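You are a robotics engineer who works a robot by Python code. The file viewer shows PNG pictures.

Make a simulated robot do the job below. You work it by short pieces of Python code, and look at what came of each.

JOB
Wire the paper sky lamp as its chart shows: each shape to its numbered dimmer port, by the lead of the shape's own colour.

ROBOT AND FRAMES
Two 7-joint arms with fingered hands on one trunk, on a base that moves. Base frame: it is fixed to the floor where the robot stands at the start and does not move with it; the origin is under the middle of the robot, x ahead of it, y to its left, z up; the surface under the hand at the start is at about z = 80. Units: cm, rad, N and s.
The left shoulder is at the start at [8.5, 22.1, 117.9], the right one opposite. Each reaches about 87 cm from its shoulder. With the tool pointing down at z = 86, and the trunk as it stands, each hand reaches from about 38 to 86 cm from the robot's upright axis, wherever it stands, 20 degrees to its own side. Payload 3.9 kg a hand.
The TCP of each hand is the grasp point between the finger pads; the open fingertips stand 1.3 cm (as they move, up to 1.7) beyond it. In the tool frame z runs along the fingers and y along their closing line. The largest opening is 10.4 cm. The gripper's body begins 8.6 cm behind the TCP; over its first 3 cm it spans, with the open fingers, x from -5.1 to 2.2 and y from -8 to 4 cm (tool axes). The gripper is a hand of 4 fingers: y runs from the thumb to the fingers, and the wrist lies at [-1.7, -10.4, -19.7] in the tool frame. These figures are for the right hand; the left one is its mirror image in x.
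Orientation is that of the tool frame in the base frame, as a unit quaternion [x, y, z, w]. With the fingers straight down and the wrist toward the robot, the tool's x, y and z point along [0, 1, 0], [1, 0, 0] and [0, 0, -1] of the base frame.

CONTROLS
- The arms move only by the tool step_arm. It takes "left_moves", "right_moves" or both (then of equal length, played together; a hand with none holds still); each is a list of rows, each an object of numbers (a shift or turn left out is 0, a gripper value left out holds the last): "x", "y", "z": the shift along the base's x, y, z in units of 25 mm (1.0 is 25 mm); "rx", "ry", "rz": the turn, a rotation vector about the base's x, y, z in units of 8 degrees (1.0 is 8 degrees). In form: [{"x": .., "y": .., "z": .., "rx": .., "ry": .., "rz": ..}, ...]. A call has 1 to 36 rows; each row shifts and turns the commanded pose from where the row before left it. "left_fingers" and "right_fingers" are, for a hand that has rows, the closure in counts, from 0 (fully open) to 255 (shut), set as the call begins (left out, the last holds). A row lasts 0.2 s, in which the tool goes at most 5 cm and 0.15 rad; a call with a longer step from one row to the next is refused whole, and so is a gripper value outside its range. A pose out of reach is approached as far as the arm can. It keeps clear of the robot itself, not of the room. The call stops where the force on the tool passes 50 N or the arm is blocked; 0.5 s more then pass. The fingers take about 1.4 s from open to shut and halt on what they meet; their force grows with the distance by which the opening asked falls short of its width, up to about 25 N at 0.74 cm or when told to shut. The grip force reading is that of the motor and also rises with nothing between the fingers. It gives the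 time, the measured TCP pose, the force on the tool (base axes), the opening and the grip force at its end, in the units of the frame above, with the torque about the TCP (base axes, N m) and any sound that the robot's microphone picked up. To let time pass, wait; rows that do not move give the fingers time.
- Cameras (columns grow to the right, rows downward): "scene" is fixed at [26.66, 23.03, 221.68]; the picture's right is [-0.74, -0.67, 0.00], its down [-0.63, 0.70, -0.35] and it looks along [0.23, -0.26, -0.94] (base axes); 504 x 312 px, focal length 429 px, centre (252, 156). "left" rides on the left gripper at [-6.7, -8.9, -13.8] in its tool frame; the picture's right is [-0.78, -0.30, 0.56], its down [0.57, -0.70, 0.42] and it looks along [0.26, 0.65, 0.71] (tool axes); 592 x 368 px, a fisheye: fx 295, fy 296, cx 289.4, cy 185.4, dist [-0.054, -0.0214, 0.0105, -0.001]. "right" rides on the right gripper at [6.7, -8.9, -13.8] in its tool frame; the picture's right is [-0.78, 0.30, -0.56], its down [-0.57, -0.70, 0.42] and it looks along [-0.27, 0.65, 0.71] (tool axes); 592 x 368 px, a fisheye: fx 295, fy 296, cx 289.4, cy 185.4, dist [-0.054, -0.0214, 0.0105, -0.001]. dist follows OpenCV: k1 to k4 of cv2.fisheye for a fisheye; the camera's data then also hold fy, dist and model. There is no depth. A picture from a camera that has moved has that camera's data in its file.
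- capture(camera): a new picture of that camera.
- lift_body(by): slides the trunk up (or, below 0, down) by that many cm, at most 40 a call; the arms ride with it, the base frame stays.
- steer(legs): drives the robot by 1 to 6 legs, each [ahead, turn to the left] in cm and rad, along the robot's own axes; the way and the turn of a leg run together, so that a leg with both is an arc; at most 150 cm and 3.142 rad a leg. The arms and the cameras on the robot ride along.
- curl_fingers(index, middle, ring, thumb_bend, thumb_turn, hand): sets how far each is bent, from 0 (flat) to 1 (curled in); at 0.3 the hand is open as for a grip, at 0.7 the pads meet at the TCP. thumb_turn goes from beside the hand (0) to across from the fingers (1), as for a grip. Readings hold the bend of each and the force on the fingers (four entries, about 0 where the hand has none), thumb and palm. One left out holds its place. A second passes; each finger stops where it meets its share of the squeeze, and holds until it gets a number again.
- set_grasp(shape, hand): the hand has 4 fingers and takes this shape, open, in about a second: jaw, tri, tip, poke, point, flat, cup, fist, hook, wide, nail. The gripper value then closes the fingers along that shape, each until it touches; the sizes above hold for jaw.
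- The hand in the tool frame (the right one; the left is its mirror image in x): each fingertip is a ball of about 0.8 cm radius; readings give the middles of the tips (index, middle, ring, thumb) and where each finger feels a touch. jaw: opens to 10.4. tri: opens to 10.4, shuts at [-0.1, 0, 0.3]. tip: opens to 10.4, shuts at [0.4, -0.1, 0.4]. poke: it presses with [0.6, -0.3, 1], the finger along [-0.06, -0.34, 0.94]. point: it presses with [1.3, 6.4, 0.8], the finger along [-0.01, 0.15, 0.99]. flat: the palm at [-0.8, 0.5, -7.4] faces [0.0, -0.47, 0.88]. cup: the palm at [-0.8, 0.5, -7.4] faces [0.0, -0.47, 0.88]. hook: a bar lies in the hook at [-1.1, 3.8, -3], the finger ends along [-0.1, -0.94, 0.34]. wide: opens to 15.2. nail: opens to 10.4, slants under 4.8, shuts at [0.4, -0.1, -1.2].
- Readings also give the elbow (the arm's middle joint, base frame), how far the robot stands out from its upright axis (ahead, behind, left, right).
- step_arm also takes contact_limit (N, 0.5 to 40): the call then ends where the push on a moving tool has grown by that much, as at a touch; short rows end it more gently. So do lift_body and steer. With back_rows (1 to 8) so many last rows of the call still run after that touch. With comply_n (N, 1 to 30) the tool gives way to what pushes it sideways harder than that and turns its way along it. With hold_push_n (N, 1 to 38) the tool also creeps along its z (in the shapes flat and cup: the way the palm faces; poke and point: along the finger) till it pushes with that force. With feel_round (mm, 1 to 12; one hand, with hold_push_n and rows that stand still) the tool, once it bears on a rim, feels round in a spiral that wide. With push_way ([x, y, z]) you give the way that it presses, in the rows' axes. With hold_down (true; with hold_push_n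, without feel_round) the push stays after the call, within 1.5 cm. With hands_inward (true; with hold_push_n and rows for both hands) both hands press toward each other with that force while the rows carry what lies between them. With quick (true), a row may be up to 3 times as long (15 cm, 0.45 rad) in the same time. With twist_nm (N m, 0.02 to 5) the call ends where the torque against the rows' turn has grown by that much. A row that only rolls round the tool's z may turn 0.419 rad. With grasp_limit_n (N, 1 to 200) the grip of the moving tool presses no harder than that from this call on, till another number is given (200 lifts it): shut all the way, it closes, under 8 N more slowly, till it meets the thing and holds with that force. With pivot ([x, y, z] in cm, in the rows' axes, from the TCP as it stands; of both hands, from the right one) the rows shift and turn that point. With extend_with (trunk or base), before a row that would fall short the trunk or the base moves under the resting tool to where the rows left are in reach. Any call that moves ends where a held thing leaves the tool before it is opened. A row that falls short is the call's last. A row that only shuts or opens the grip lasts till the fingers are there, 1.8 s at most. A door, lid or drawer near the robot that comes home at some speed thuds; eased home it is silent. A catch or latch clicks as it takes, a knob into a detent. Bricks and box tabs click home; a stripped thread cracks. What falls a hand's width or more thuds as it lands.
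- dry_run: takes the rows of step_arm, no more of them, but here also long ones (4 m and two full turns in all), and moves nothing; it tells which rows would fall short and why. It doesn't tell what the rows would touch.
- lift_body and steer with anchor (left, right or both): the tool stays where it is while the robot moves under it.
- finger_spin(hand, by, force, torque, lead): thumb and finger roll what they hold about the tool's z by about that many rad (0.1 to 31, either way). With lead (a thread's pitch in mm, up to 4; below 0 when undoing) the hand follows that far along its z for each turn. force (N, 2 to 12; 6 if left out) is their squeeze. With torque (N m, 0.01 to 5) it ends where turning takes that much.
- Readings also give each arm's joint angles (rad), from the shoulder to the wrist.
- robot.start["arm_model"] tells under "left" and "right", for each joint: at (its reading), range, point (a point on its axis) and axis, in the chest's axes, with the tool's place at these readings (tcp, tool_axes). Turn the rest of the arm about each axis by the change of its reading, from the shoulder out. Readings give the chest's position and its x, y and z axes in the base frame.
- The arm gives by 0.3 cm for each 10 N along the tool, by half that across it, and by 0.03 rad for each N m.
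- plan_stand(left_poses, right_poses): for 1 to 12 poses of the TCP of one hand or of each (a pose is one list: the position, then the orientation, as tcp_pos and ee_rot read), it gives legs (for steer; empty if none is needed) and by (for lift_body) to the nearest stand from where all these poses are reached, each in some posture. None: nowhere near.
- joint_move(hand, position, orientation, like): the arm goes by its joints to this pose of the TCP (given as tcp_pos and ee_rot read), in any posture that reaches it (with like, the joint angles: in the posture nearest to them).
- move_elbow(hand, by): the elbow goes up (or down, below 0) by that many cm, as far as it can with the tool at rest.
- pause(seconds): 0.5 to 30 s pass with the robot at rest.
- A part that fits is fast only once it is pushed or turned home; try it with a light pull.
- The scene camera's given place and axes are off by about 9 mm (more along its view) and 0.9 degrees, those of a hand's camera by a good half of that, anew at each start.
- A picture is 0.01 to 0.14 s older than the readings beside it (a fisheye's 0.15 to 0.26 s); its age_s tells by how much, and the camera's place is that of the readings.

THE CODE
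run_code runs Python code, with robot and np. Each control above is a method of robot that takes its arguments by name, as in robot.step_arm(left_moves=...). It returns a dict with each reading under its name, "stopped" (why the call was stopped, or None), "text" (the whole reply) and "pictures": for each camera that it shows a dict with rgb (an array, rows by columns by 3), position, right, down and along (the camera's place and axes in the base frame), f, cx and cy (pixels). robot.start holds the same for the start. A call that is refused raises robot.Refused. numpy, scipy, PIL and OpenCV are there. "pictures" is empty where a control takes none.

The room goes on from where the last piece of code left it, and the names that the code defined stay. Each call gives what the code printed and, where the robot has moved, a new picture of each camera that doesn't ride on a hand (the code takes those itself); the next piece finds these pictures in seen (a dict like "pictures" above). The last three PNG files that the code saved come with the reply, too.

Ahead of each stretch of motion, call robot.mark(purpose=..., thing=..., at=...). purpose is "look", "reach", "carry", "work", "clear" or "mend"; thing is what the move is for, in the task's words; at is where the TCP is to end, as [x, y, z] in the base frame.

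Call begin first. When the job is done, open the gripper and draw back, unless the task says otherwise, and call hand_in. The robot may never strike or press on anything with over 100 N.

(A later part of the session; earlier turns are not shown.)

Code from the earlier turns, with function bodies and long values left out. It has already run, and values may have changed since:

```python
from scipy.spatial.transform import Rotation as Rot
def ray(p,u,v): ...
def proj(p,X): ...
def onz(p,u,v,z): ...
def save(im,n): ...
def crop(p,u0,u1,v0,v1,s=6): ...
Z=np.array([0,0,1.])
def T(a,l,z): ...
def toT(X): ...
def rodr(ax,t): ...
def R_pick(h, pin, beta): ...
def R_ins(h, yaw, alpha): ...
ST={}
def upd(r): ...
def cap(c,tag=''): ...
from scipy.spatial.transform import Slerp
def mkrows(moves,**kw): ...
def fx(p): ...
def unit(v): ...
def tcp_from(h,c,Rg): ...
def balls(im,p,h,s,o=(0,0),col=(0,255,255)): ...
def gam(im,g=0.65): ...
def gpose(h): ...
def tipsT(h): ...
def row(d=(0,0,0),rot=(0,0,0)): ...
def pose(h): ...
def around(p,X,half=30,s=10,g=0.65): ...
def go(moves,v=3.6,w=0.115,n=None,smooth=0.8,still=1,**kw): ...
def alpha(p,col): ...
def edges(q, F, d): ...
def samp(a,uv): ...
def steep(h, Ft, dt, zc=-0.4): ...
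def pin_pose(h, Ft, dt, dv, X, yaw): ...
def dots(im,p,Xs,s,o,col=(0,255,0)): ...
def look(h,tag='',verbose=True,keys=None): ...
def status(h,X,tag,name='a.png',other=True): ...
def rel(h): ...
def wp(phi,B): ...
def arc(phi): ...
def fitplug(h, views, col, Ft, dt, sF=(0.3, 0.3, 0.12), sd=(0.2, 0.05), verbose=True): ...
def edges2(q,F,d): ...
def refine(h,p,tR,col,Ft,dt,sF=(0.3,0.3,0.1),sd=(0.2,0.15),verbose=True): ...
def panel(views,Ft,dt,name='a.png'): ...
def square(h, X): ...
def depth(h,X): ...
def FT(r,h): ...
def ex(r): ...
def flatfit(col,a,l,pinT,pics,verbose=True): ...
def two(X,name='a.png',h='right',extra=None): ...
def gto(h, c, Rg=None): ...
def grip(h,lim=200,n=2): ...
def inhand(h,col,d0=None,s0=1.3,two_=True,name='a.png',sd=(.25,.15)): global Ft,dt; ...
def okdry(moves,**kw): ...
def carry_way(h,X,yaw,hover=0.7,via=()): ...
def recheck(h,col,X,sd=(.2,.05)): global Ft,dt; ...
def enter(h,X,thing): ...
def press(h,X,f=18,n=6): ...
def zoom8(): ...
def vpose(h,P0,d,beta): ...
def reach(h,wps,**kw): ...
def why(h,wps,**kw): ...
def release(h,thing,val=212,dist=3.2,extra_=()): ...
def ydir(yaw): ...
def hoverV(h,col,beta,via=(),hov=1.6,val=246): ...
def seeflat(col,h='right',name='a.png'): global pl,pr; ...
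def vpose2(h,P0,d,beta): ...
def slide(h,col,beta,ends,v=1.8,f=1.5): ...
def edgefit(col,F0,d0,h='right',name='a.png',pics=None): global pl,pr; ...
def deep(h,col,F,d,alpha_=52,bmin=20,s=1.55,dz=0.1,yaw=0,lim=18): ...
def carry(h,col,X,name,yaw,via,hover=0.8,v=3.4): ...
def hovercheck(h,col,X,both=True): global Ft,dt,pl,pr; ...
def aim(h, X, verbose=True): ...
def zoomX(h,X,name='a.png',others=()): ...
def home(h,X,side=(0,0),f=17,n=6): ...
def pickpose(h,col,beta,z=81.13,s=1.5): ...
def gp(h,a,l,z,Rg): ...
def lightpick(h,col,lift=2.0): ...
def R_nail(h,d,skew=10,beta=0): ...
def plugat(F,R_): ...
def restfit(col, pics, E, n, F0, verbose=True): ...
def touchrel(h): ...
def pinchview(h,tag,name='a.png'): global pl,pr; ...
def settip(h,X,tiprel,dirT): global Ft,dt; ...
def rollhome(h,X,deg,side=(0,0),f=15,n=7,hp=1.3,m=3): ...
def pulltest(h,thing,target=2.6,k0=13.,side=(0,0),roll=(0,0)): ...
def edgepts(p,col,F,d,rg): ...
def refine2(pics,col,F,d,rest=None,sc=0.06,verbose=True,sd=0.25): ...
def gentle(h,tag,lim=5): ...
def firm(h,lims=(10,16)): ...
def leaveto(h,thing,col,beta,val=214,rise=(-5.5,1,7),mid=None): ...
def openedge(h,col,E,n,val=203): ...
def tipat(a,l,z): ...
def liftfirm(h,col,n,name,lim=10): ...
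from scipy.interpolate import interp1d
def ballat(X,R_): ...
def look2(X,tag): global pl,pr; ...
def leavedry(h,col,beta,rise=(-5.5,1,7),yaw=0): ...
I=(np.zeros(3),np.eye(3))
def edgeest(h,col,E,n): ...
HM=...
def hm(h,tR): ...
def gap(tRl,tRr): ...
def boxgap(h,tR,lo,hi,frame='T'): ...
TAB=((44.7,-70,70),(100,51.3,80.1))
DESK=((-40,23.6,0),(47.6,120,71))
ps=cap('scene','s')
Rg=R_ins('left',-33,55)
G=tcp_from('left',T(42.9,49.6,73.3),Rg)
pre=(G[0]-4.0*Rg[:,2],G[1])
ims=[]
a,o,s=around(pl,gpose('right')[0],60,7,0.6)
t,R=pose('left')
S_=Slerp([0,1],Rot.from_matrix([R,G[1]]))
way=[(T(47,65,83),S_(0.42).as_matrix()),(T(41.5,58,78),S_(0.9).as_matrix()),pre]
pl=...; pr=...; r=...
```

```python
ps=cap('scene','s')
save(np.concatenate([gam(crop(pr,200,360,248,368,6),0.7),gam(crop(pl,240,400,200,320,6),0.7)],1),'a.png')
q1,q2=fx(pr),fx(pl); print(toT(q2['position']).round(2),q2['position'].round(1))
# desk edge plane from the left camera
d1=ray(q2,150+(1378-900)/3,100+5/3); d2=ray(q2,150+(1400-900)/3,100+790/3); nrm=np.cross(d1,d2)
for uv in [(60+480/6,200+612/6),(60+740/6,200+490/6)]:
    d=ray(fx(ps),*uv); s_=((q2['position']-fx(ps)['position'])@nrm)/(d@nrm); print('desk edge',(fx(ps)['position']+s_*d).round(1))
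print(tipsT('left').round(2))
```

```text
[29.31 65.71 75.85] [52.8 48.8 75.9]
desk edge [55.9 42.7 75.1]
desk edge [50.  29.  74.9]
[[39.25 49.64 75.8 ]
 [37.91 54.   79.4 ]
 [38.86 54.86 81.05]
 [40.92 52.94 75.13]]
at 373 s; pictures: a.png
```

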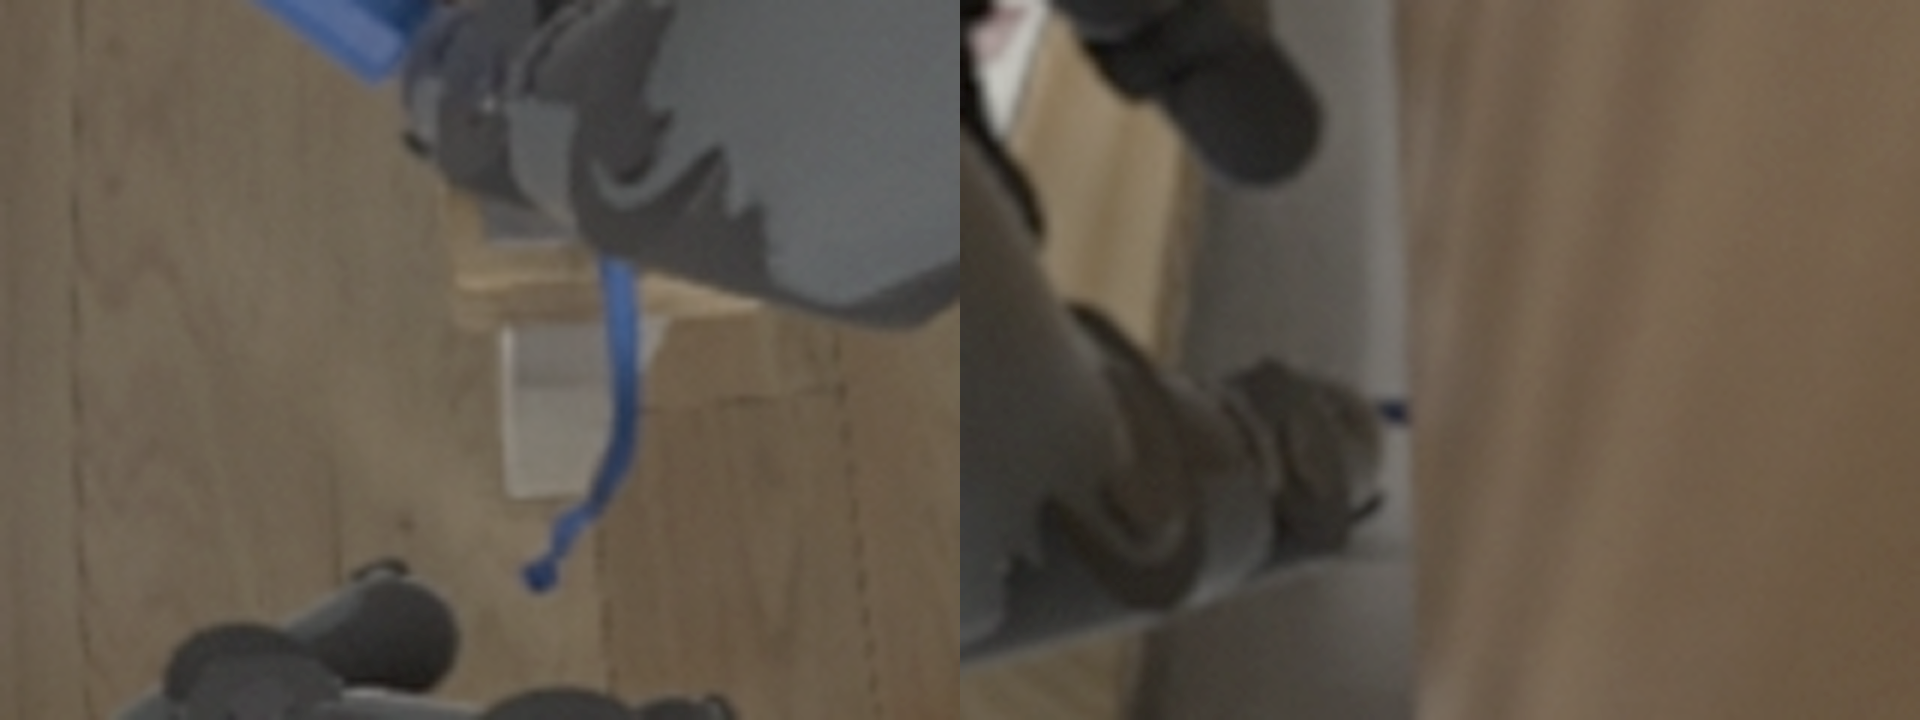

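```python
print(ST['left_mean force'],ST['left_wrist_torque'])
P1=np.array([(618,260),(625,340),(625,420),(615,465),(598,503),(572,522),(556,552),(540,575)],float); u1=(P1+.5)/6-.5+[200,248]
u1d=interp1d(np.arange(len(u1)),u1,axis=0,kind='linear')(np.linspace(0,len(u1)-1,300))
u=(np.array([1395-960,410.])+.5)/6-.5+[240,200]
d=ray(q2,*u); ss=np.linspace(15,30,1500); X=q2['position']+ss[:,None]*d; uv=proj(q1,X)
D=np.linalg.norm(uv[:,None]-u1d[None],axis=2).min(1); j=D.argmin(); CP=X[j]; print(toT(CP).round(2),D[j],uv[j],(uv[j]-[200,248])*6)
for uu in u1:
    print([toT(onz(q1,*uu,z)).round(2)[:2].tolist() for z in (79.5,78,76,73,60,42)])
def deskgap(h,tR):
    P=hm(h,tR); e0=np.array([55.9,42.7]); e=unit(np.array([5.9,13.7])); n=np.array([e[1],-e[0]])
    o=np.maximum((P[:,:2]-e0)@n,0); side=np.maximum(-(P[:,:2]-np.array([47.6,23.6]))@e,0); D=np.sqrt(o**2+side**2+np.maximum(P[:,2]-75,0)**2)-HM[:,3]; return round(D.min(),1),int(D.argmin())
print('now',deskgap('left',pose('left')),gap(pose('left'),pose('right')))
for z in (74,75,76):
  for al in (50,55,60):
    for ro in (10,20,30):
        Rg=R_ins('left',-30,al); Rg=rodr(Rg[:,2],np.radians(ro))@Rg; G=tcp_from('left',T(*toT(CP)[:2],z),Rg)
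        print(z,al,ro,gap(G,pose('right')),deskgap('left',G),boxgap('left',G,*TAB),'camz %.1f'%hm('left',G)[17,2],'closing z %.2f'%Rg[2,1])
```

```text
[-0.01, 0.05, -0.01] [0.06, 0.0, 0.03]
[42.73 49.97 74.13] 0.020274666160030416 [299.6861877  330.40786885] [598.11712618 494.44721313]
[[44.84, 49.87], [45.17, 49.75], [45.6, 49.59], [46.24, 49.34], [49.05, 48.28], [52.93, 46.8]]
[[43.97, 49.89], [44.23, 49.76], [44.56, 49.6], [45.06, 49.36], [47.24, 48.31], [50.25, 46.85]]
[[43.12, 49.97], [43.3, 49.86], [43.54, 49.7], [43.9, 49.47], [45.46, 48.48], [47.62, 47.1]]
[[42.65, 50.12], [42.79, 50.01], [42.98, 49.88], [43.26, 49.67], [44.48, 48.78], [46.17, 47.55]]
[[42.27, 50.32], [42.37, 50.24], [42.52, 50.12], [42.74, 49.95], [43.67, 49.21], [44.97, 48.19]]
[[42.09, 50.6], [42.18, 50.53], [42.31, 50.45], [42.49, 50.33], [43.3, 49.79], [44.43, 49.04]]
[[41.78, 50.78], [41.85, 50.74], [41.94, 50.67], [42.08, 50.58], [42.67, 50.17], [43.48, 49.61]]
[[41.55, 50.96], [41.6, 50.93], [41.66, 50.89], [41.76, 50.82], [42.18, 50.55], [42.77, 50.16]]
now (np.float64(-2.0), 17) (np.float64(3.5), 8, 11)
74 50 10 (np.float64(2.1), 8, 11) (np.float64(-1.2), 17) (np.float64(0.3), 10) camz 76.6 closing z -0.13
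74 50 20 (np.float64(2.4), 7, 11) (np.float64(-0.0), 17) (np.float64(0.2), 10) camz 77.8 closing z -0.26
74 50 30 (np.float64(2.4), 7, 11) (np.float64(0.9), 2) (np.float64(0.0), 10) camz 79.1 closing z -0.38
74 55 10 (np.float64(2.5), 8, 11) (np.float64(-2.6), 17) (np.float64(0.3), 10) camz 75.2 closing z -0.14
74 55 20 (np.float64(2.9), 7, 11) (np.float64(-1.3), 17) (np.float64(0.2), 10) camz 76.5 closing z -0.28
74 55 30 (np.float64(2.9), 7, 11) (np.float64(0.3), 17) (np.float64(0.1), 10) camz 77.9 closing z -0.41
74 60 10 (np.float64(2.9), 8, 11) (np.float64(-2.8), 17) (np.float64(0.3), 10) camz 73.9 closing z -0.15
74 60 20 (np.float64(3.5), 7, 11) (np.float64(-2.6), 17) (np.float64(0.2), 10) camz 75.2 closing z -0.30
74 60 30 (np.float64(3.4), 7, 11) (np.float64(-0.9), 17) (np.float64(0.1), 10) camz 76.6 closing z -0.43
75 50 10 (np.float64(1.6), 8, 11) (np.float64(-0.2), 17) (np.float64(0.3), 10) camz 77.6 closing z -0.13
75 50 20 (np.float64(1.7), 7, 11) (np.float64(1.0), 17) (np.float64(0.2), 10) camz 78.8 closing z -0.26
75 50 30 (np.float64(1.7), 7, 11) (np.float64(1.6), 2) (np.float64(0.0), 10) camz 80.1 closing z -0.38
75 55 10 (np.float64(2.0), 8, 11) (np.float64(-1.6), 17) (np.float64(0.3), 10) camz 76.2 closing z -0.14
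75 55 20 (np.float64(2.3), 7, 11) (np.float64(-0.3), 17) (np.float64(0.2), 10) camz 77.5 closing z -0.28
75 55 30 (np.float64(2.2), 7, 11) (np.float64(1.2), 2) (np.float64(0.1), 10) camz 78.9 closing z -0.41
75 60 10 (np.float64(2.4), 8, 11) (np.float64(-2.8), 17) (np.float64(0.3), 10) camz 74.9 closing z -0.15
75 60 20 (np.float64(2.8), 7, 11) (np.float64(-1.6), 17) (np.float64(0.2), 10) camz 76.2 closing z -0.30
75 60 30 (np.float64(2.8), 7, 11) (np.float64(0.0), 17) (np.float64(0.1), 10) camz 77.6 closing z -0.43
76 50 10 (np.float64(1.3), 8, 12) (np.float64(0.8), 17) (np.float64(0.3), 10) camz 78.6 closing z -0.13
76 50 20 (np.float64(1.2), 7, 11) (np.float64(2.0), 17) (np.float64(0.2), 10) camz 79.8 closing z -0.26
76 50 30 (np.float64(1.2), 7, 11) (np.float64(2.5), 2) (np.float64(0.0), 10) camz 81.1 closing z -0.38
76 55 10 (np.float64(1.6), 8, 12) (np.float64(-0.6), 17) (np.float64(0.3), 10) camz 77.2 closing z -0.14
76 55 20 (np.float64(1.8), 7, 11) (np.float64(0.7), 17) (np.float64(0.2), 10) camz 78.5 closing z -0.28
76 55 30 (np.float64(1.7), 7, 11) (np.float64(2.0), 2) (np.float64(0.1), 10) camz 79.9 closing z -0.41
76 60 10 (np.float64(2.1), 8, 11) (np.float64(-1.9), 17) (np.float64(0.3), 10) camz 75.9 closing z -0.15
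76 60 20 (np.float64(2.3), 7, 11) (np.float64(-0.6), 17) (np.float64(0.2), 10) camz 77.2 closing z -0.30
76 60 30 (np.float64(2.3), 7, 11) (np.float64(1.0), 17) (np.float64(0.1), 10) camz 78.6 closing z -0.43
at 373 s; pictures: none, as the robot has not moved
```

```python
Rg=R_ins('left',-30,52); Rg=rodr(Rg[:,2],np.radians(18))@Rg; G=tcp_from('left',T(42.75,49.95,74.6),Rg); t,R=pose('left'); S_=Slerp([0,1],Rot.from_matrix([R,G[1]]))
way=[(0.6*t+0.4*G[0]+0.3*Z,S_(0.85).as_matrix()),G]
if okdry({'left':way},v=1.0,w=0.07):
    robot.mark(purpose='mend',thing='blue lead (hanging off the table edge): secure it',at=G[0].round(1).tolist())
    r=go({'left':way},v=1.0,w=0.07,still=2,contact_limit=4)
    print(r['right_finger forces'],r['left_fingertips'])
    pr=look('right','b8',verbose=False); pl=look('left','b8',verbose=False)
    ims=[]
    for p in (pr,pl):
        a,o,s=around(p,gpose('left')[0],60,8,0.6); ims.append(balls(a,p,'left',s,o))
    save(np.concatenate(ims,1),'a.png'); print(tipsT('left').round(2))
```

```text
left rows 10 err [-0.06 -0.02  0.08] rot 0.008 w 2.03 ff [0.0, 0.0, 0.1, 0.0, 0.0, 0.1] F [-0.9, 0.5, -0.7]
[0.0, 0.0, 0.0, 0.0, 2.1, 0.0] [[-0.81, 1.72, 0.49], [1.06, -0.25, -4.64], [2.95, -0.72, -5.41], [-0.05, -1.95, 0.29]]
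[[41.56 48.22 74.43]
 [40.44 51.81 78.85]
 [41.32 52.12 80.73]
 [43.72 51.28 74.68]]
at 376 s; pictures: scene, a.png
```

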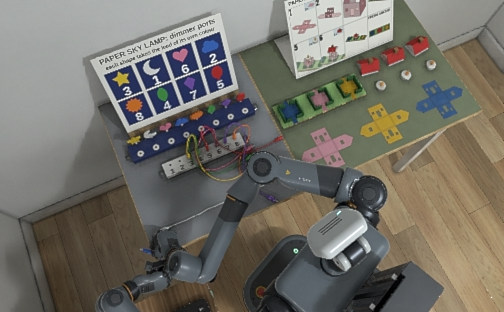

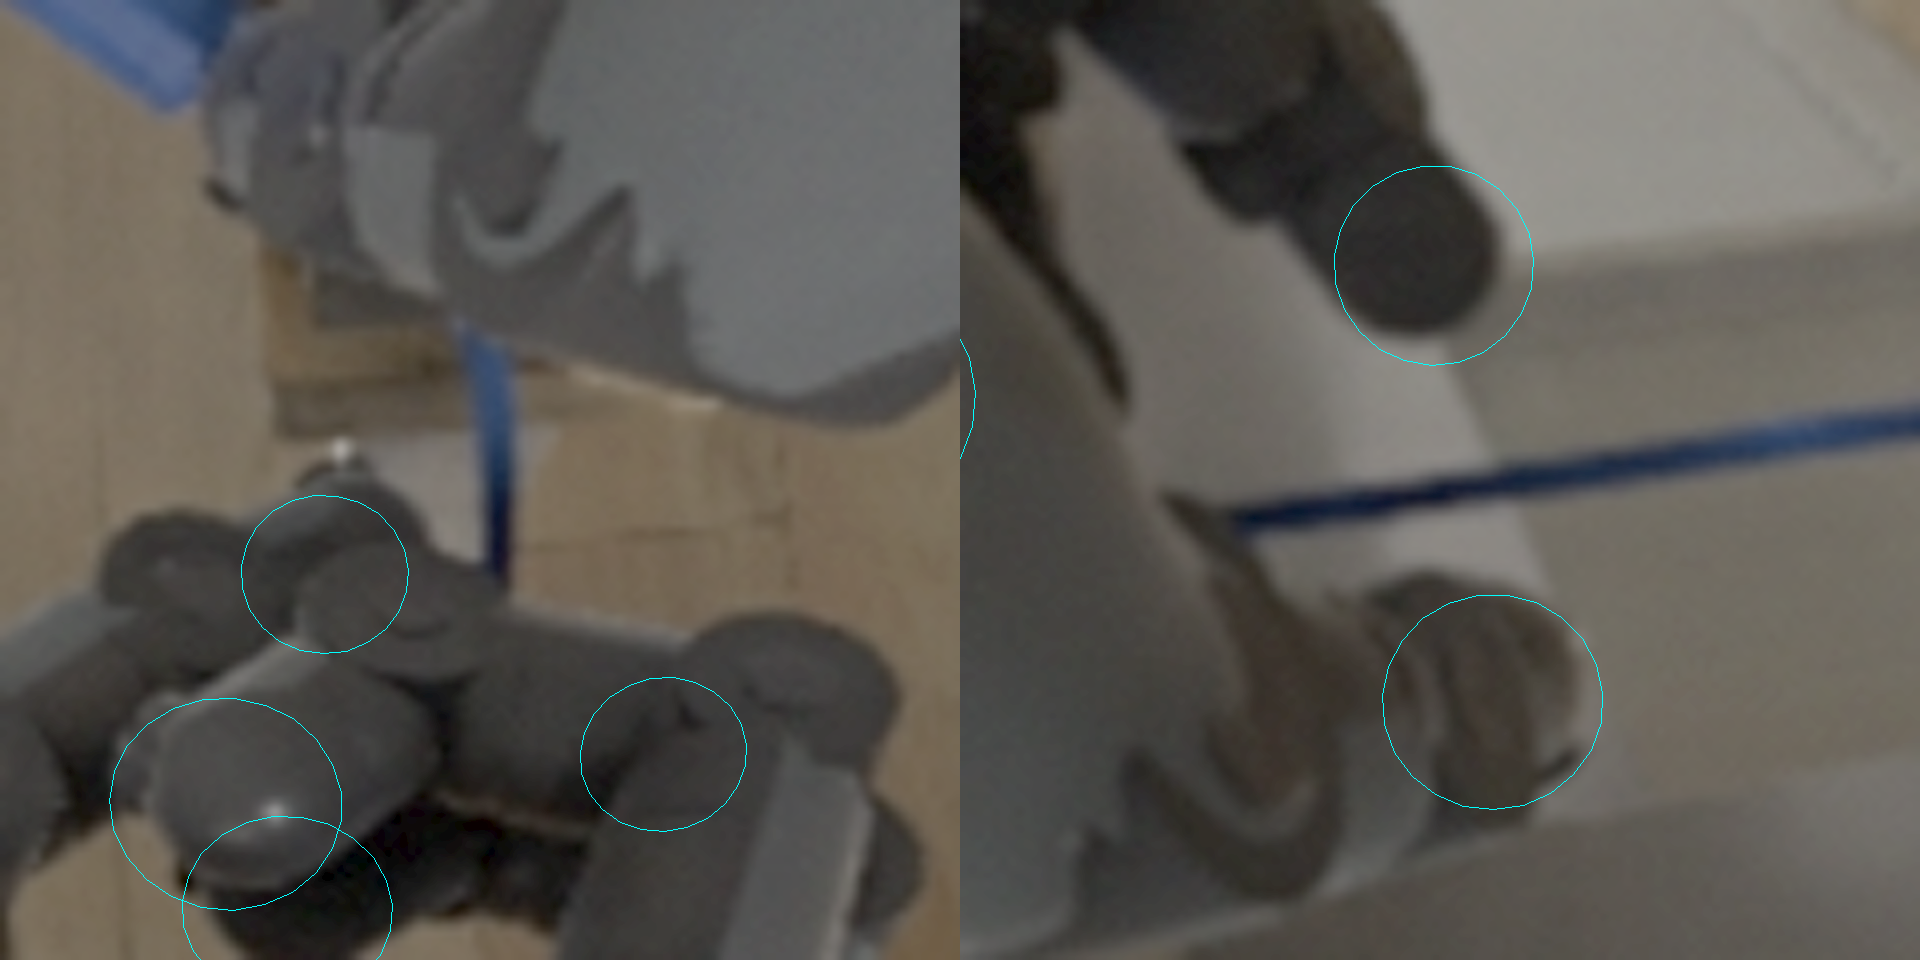

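```python
r=upd(robot.step_arm(left_moves=[row()]*5,left_fingers=255,grasp_limit_n=14))
print(r['left_finger forces'],r['left_fingertips'],r.get('left_touch'),r['left_gripper_width'],r['right_finger forces'],ex(r),FT(r,'left'))
pr=look('right','b9',verbose=False); pl=look('left','b9',verbose=False)
ims=[]
for p in (pr,pl):
    a,o,s=around(p,gpose('left')[0],60,8,0.6); ims.append(balls(a,p,'left',s,o))
save(np.concatenate(ims,1),'a.png'); print(tipsT('left').round(2))
```

```text
[0.0, 0.0, 0.0, 0.0, 0.0, 0.0] [[-0.69, 0.34, 0.39], [1.11, -0.3, -5.27], [2.96, -0.69, -6.05], [0.04, -0.39, 0.35]] None 0.0 [0.1, 0.0, 0.0, 0.1, 1.3, 0.0] [] ('F', [-0.2, 0.3, 1.8], 'mean', [0.3, 0.2, 0.6])
[[42.27 49.44 74.44]
 [40.11 52.15 79.31]
 [40.92 52.4  81.17]
 [43.04 49.91 74.94]]
at 378 s; pictures: scene, a.png
```

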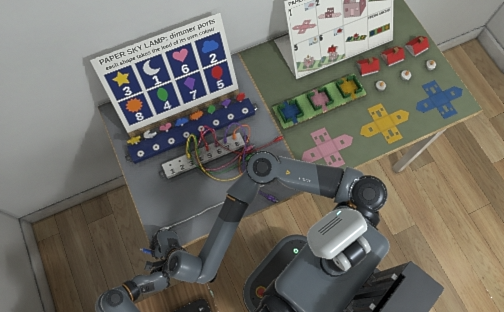

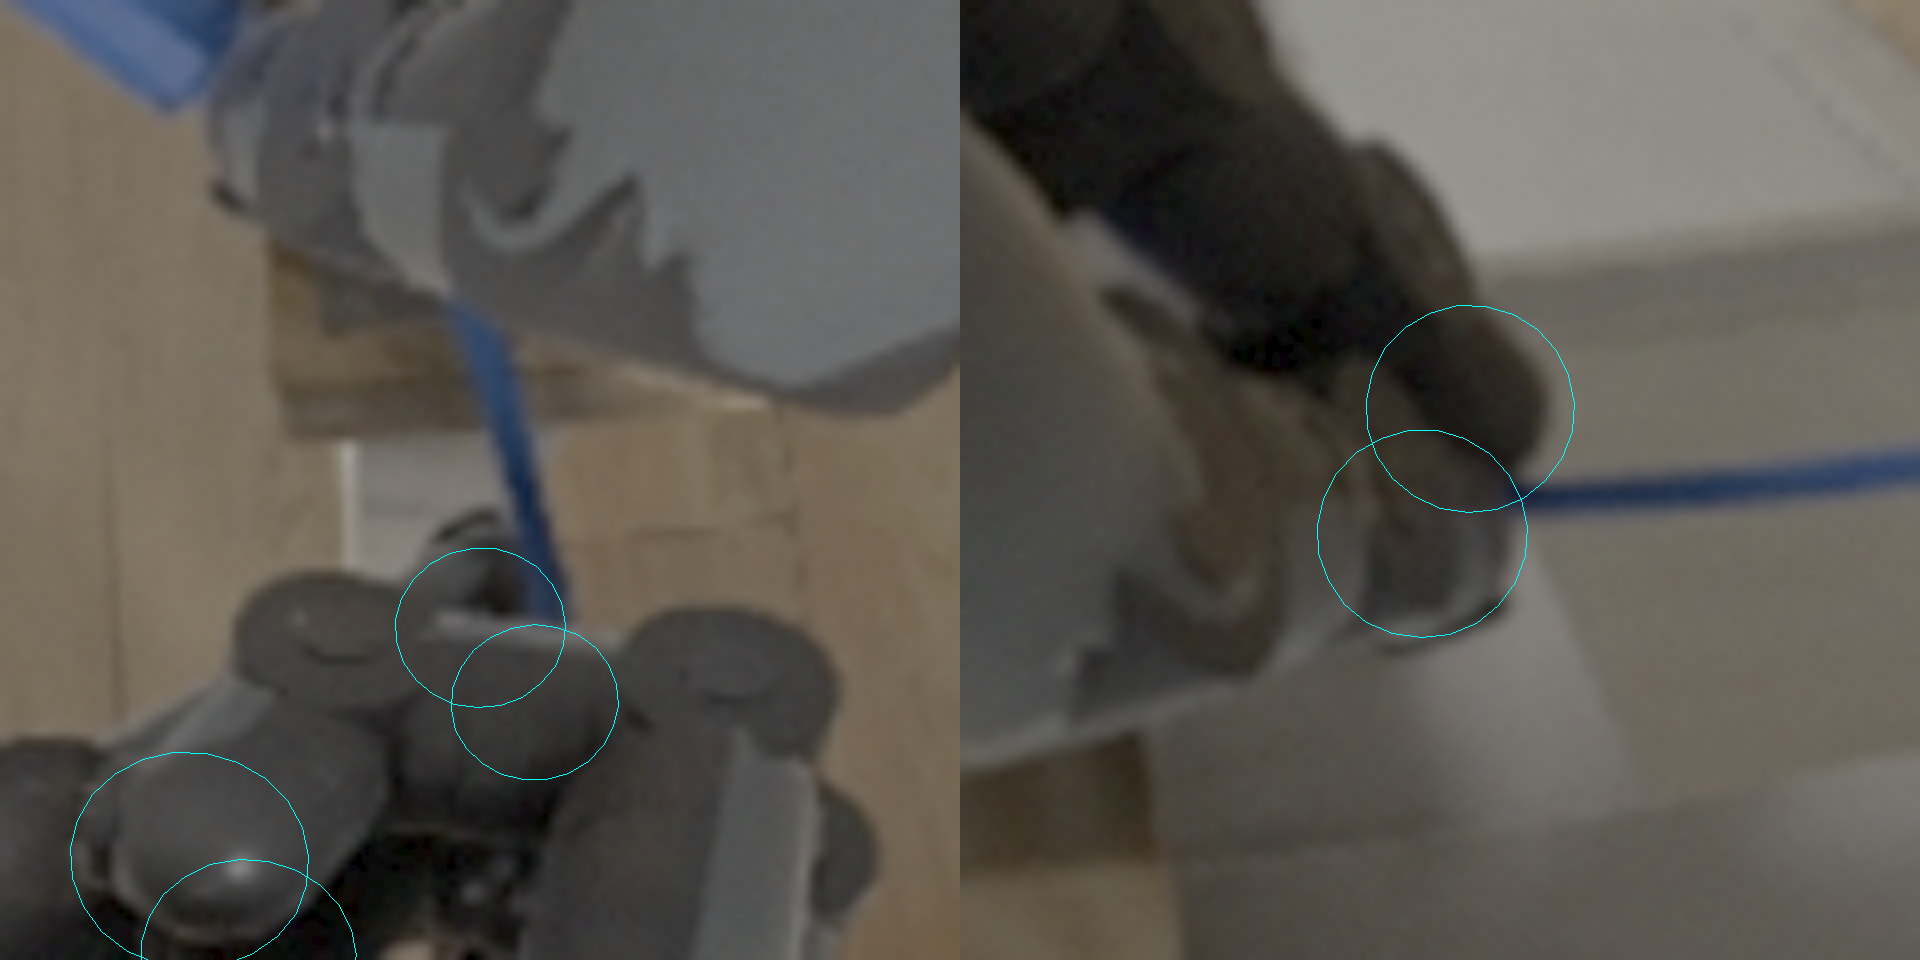

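```python
r=upd(robot.pause(seconds=1.0))
for hh in('right','left'): print(hh,r[hh+'_fingertips'],r[hh+'_gripper_width'],r[hh+'_grip_force'],r[hh+'_bend'],r[hh+'_finger forces'],r.get(hh+'_touch'),r.get(hh+'_mean force'))
pr=look('right','b10',verbose=False); pl=look('left','b10',verbose=False)
save(np.concatenate([gam(crop(pr,200,380,208,368,5),0.5),gam(crop(pl,200,400,190,350,5),0.5)],1),'a.png')
save(gam(crop(pl,0,592,0,368,3),0.6),'b.png')
```

```text
right [[0.74, 0.75, 0.38], [-1.13, -0.33, -4.63], [-3.06, -0.7, -5.37], [0.0, -1.09, 0.28]] 0.3 0.1 [0.69, 0.93, 0.95, 0.69, 1.0] [0.1, 0.0, 0.1, 0.1, 2.0, 0.0] [None, None, None, [-0.15, -0.84, 1.05]] [-0.56, 0.23, 1.85]
left [[-0.69, 0.34, 0.39], [1.12, -0.24, -5.72], [2.99, -0.44, -6.46], [0.04, -0.39, 0.35]] 0.0 14.4 [0.7, 1.0, 1.0, 0.7, 1.0] [0.0, 0.0, 0.0, 0.1, 0.0, 0.0] None [0.85, 0.2, 1.43]
at 379 s; pictures: scene, a.png, b.png
```

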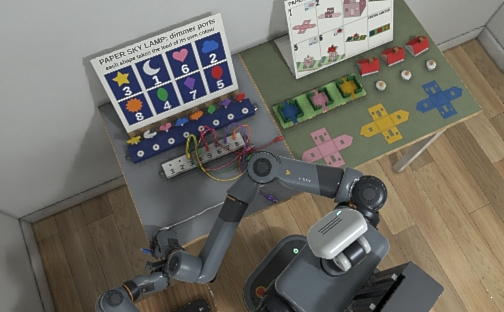

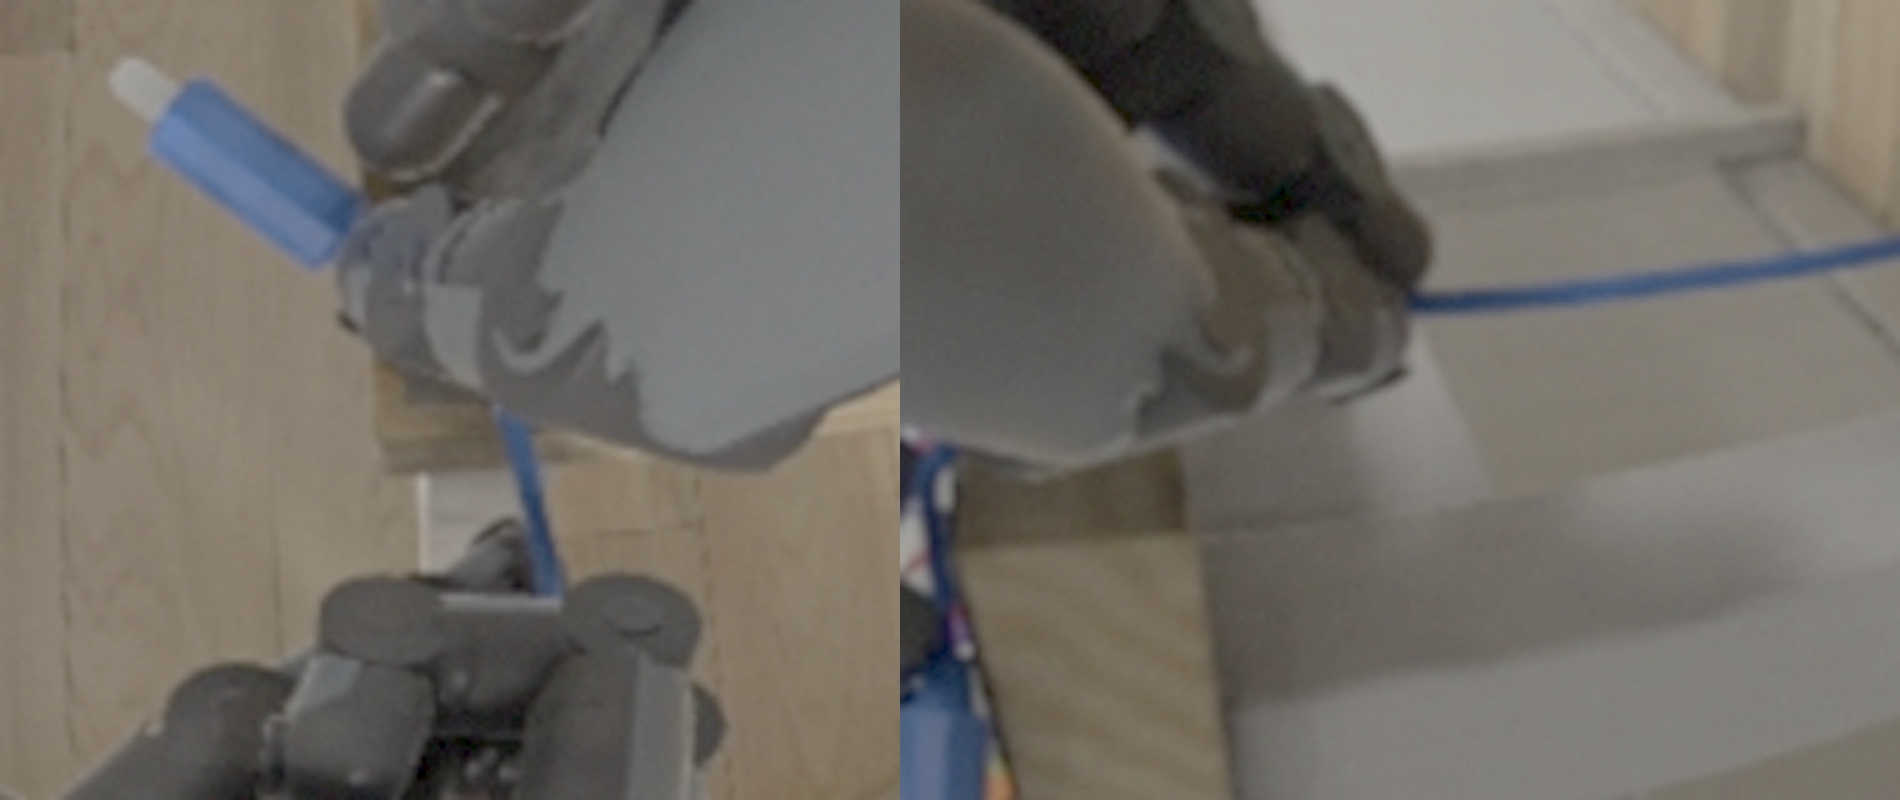

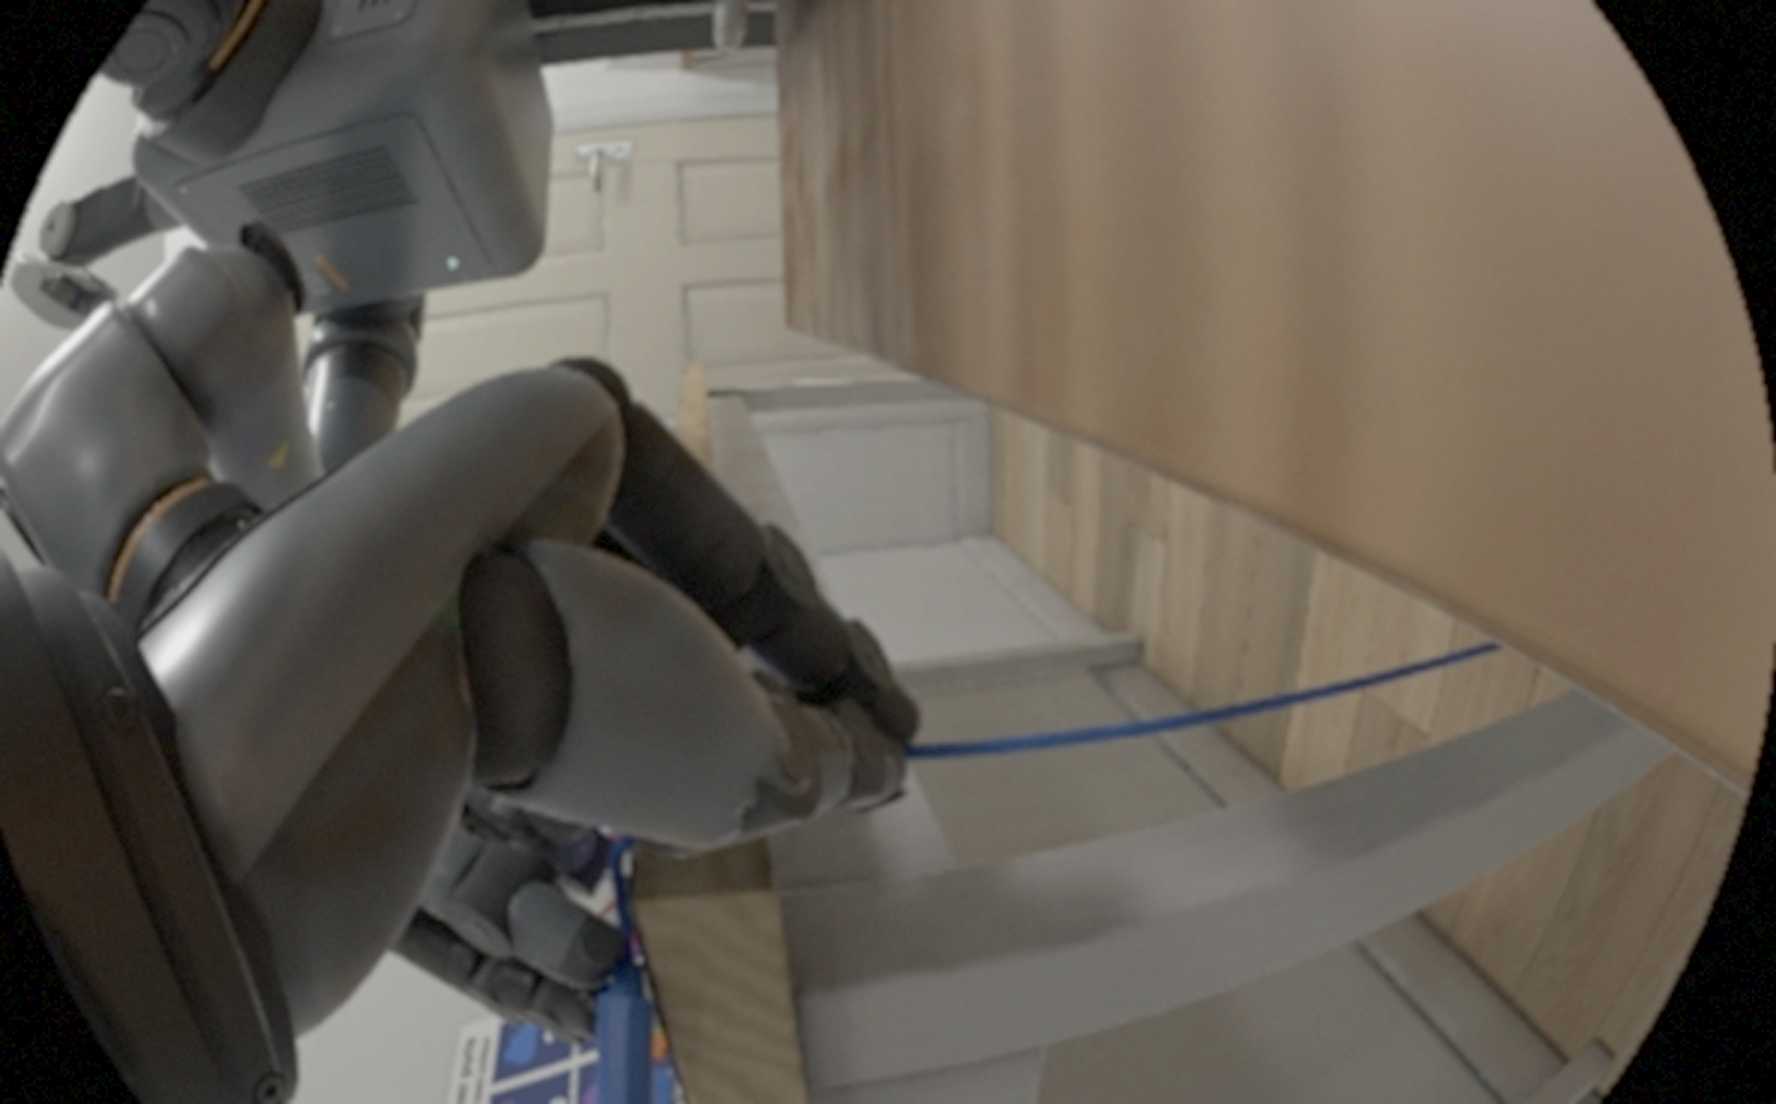

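```python
F0=T(48.5,54.1,80.45); d0=unit(T(0.62,0.78,-0.05))
F,d=fitplug('right',[(pr,I),(pl,I)],'blue',F0,d0,sF=(.5,.5,.3),sd=(.3,.3)); print(toT(F).round(2),toT(d).round(3),'pinch',toT(F-1.55*d).round(2))
two(F-1.3*d,'a.png','right',extra=(F,d))
for yaw in (10,20,30,38):
  for beta in (40,46):
    Rg=R_pick('right',ydir(yaw),beta); Gr=tcp_from('right',F-1.55*d,Rg)
    print(yaw,beta,gap(pose('left'),Gr),why('right',[(Gr[0]+1*Z,Gr[1]),Gr],v=1,w=0.08)[1][:200])
```

```text
fit [-0.053 -0.341 -0.09  -0.022  0.076] Ft [65.99 30.26 80.53] dt [ 0.892  0.436 -0.118] cost -27.5
[48.73 53.81 80.53] [ 0.648  0.752 -0.118] pinch [47.73 52.64 80.71]
10 40 (np.float64(1.9), 7, 11) every row is in reach
10 46 (np.float64(1.8), 7, 11) every row is in reach
20 40 (np.float64(1.8), 8, 7) right hand would fall short: row 6, 7 (row 6: the arm would meet the robot's body; short by 0.3 cm and 0.052 rad; no clear posture reaches the last pose from here; it does with the tool turned by [0.1
20 46 (np.float64(1.5), 8, 7) right hand would fall short: row 6, 7 (row 6: the arm would meet the robot's body; short by 0.3 cm and 0.052 rad; the last pose is in reach with the trunk moved by -5.0 cm; with extend_with the robot 
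30 40 (np.float64(1.1), 8, 7) right hand would fall short: row 6, 7, 8, 9 (row 6: the arm would meet the robot's body; short by 0.2 cm and 0.07 rad; no clear posture reaches the last pose from here; it does with the tool turned by
30 46 (np.float64(0.7), 8, 7) right hand would fall short: row 6, 7, 8, 9 (row 6: the arm would meet the robot's body; short by 0.2 cm and 0.07 rad; no clear posture reaches the last pose from here; it does with the tool turned by
38 40 (np.float64(0.7), 9, 14) right hand would fall short: row 6, 7, 8, 9, 10, 11 (row 6: the arm would meet the robot's body; short by 0.2 cm and 0.07 rad; no clear posture reaches the last pose from here; it does with the tool t
38 46 (np.float64(0.1), 9, 14) right hand would fall short: row 6, 7, 8, 9, 10, 11 (row 6: the arm would meet the robot's body; short by 0.2 cm and 0.07 rad; no clear posture reaches the last pose from here; it does with the tool t
at 379 s; pictures: scene, a.png
```

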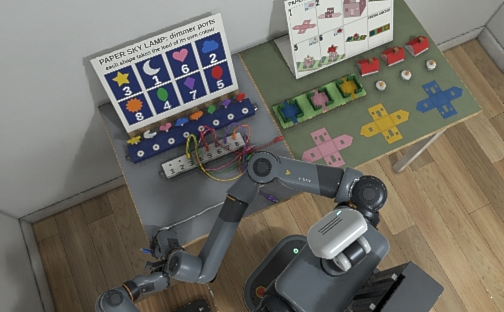

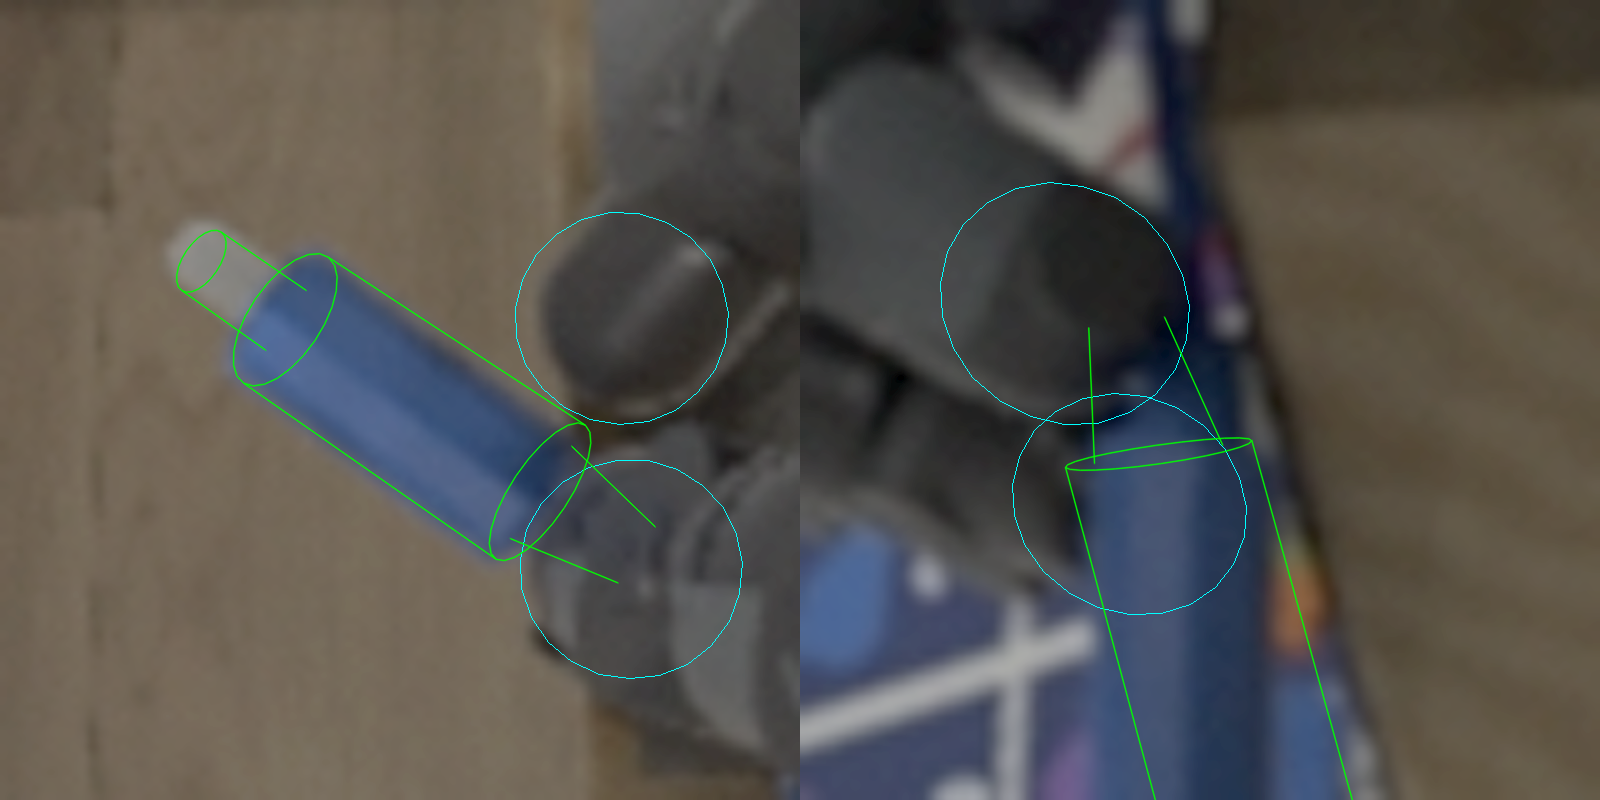

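```python
tl,Rl_=pose('left'); tr,Rr_=pose('right')
PD=T(62.5,35.5,82.7)
Rgr=R_ins('right',-10,44); Gr=tcp_from('right',PD,Rgr)
Wr=(Gr[0]+T(-5,-3,4),Gr[1]); S1=Slerp([0,1],Rot.from_matrix([Rr_,Wr[1]]))
wayR=[(tr+T(0.3,-0.3,2.5),Rr_),(tr+T(3,-6,8),S1(0.2).as_matrix()),(T(55,36,89),S1(0.8).as_matrix()),Wr]
print(why('right',wayR),why('right',wayR+[Gr]))
pp=[(tr,Rr_)]+wayR
for (p0,R0),(p1,R1) in zip(pp[:-1],pp[1:]):
    for f in (0.5,1):
        q=(p0+f*(p1-p0),Slerp([0,1],Rot.from_matrix([R0,R1]))(f).as_matrix()); print(toT(q[0]).round(1),gap((tl,Rl_),q),boxgap('right',q,*TAB))
for yaw,al in ((-30,35),(-60,35),(-60,50),(-90,35)):
    Gl=tcp_from('left',T(62.5,35.5,122),R_ins('left',yaw,al)); S2=Slerp([0,1],Rot.from_matrix([Rl_,Gl[1]]))
    wayL=[(tl+T(-1,1,6),Rl_),(T(41,53,100),S2(0.3).as_matrix()),(T(44,52,120),S2(0.6).as_matrix()),(T(56,46,124),S2(0.9).as_matrix()),Gl]
    print(yaw,al,why('left',wayL))
```

```text
(19, 'every row is in reach') (21, 'every row is in reach')
[47.4 50.5 82.6] (np.float64(3.1), 7, 10) (np.float64(1.5), 0)
[47.5 50.4 83.9] (np.float64(3.9), 7, 10) (np.float64(2.8), 0)
[48.9 47.5 86.6] (np.float64(6.5), 8, 10) (np.float64(5.5), 10)
[50.2 44.7 89.4] (np.float64(9.7), 8, 10) (np.float64(8.0), 10)
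[52.6 40.3 89.2] (np.float64(13.2), 8, 11) (np.float64(7.4), 10)
[55. 36. 89.] (np.float64(14.2), 9, 17) (np.float64(7.1), 10)
[56.3 34.3 88.1] (np.float64(15.6), 9, 17) (np.float64(6.3), 10)
[57.6 32.5 87.2] (np.float64(17.6), 8, 17) (np.float64(5.5), 10)
-30 35 (22, 'every row is in reach')
-60 35 (22, 'left hand would fall short: row 12, 13, 14, 17 (row 12: joint 5, 6 at its end (1 is at the shoulder); short by 1.4 cm and 0.035 rad; the last pose is in reach with the trunk moved by 15.0 cm; with extend_with the robot looks for a place from which the rows are in reach)')
-60 50 (22, 'left hand would fall short: row 12, 13, 16 (row 12: joint 5, 6 at its end (1 is at the shoulder); short by 1.0 cm and 0.017 rad; another posture of the arm reaches the last pose; with extend_with the robot looks for a place from which the rows are in reach)')
-90 35 (22, 'left hand would fall short: row 10, 11, 12, 13, 14, 15, 16, 17 (row 10: joint 5, 6 at its end (1 is at the shoulder); short by 3.2 cm and 0.052 rad; no clear posture reaches the last pose from here; it does with the base 10.0 cm ahead and 0.0 to the left and the trunk moved by 30.0; with extend_with the robot looks for a place f')
at 379 s; pictures: scene
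```

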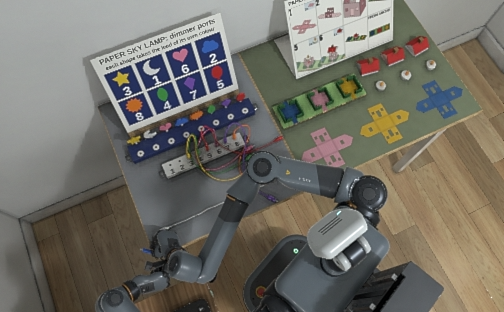

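```python
robot.mark(purpose='mend',thing='blue lead: leave it to the left hand and make room',at=Wr[0].round(1).tolist())
a=mkrows({'right':wayR},v=3.0,smooth=0.6)['right_moves']
rr=[row(),row()]+a+[row()]
ll=[row(T(0.08,0,0.2))]*2+[row()]*(len(rr)-2)
r=upd(robot.step_arm(right_moves=rr,left_moves=ll)); print(ex(r),toT(pose('right')[0]).round(1),FT(r,'left'))
pr=look('right','b11',verbose=False); pl=look('left','b11',verbose=False)
save(np.concatenate([gam(crop(pr,0,592,0,368,2),0.6),gam(crop(pl,0,592,0,368,2),0.6)],0),'a.png')
```

```text
[] [57.8 32.5 87. ] ('F', [0.2, -0.7, -0.2], 'mean', None)
at 384 s; pictures: scene, a.png
```

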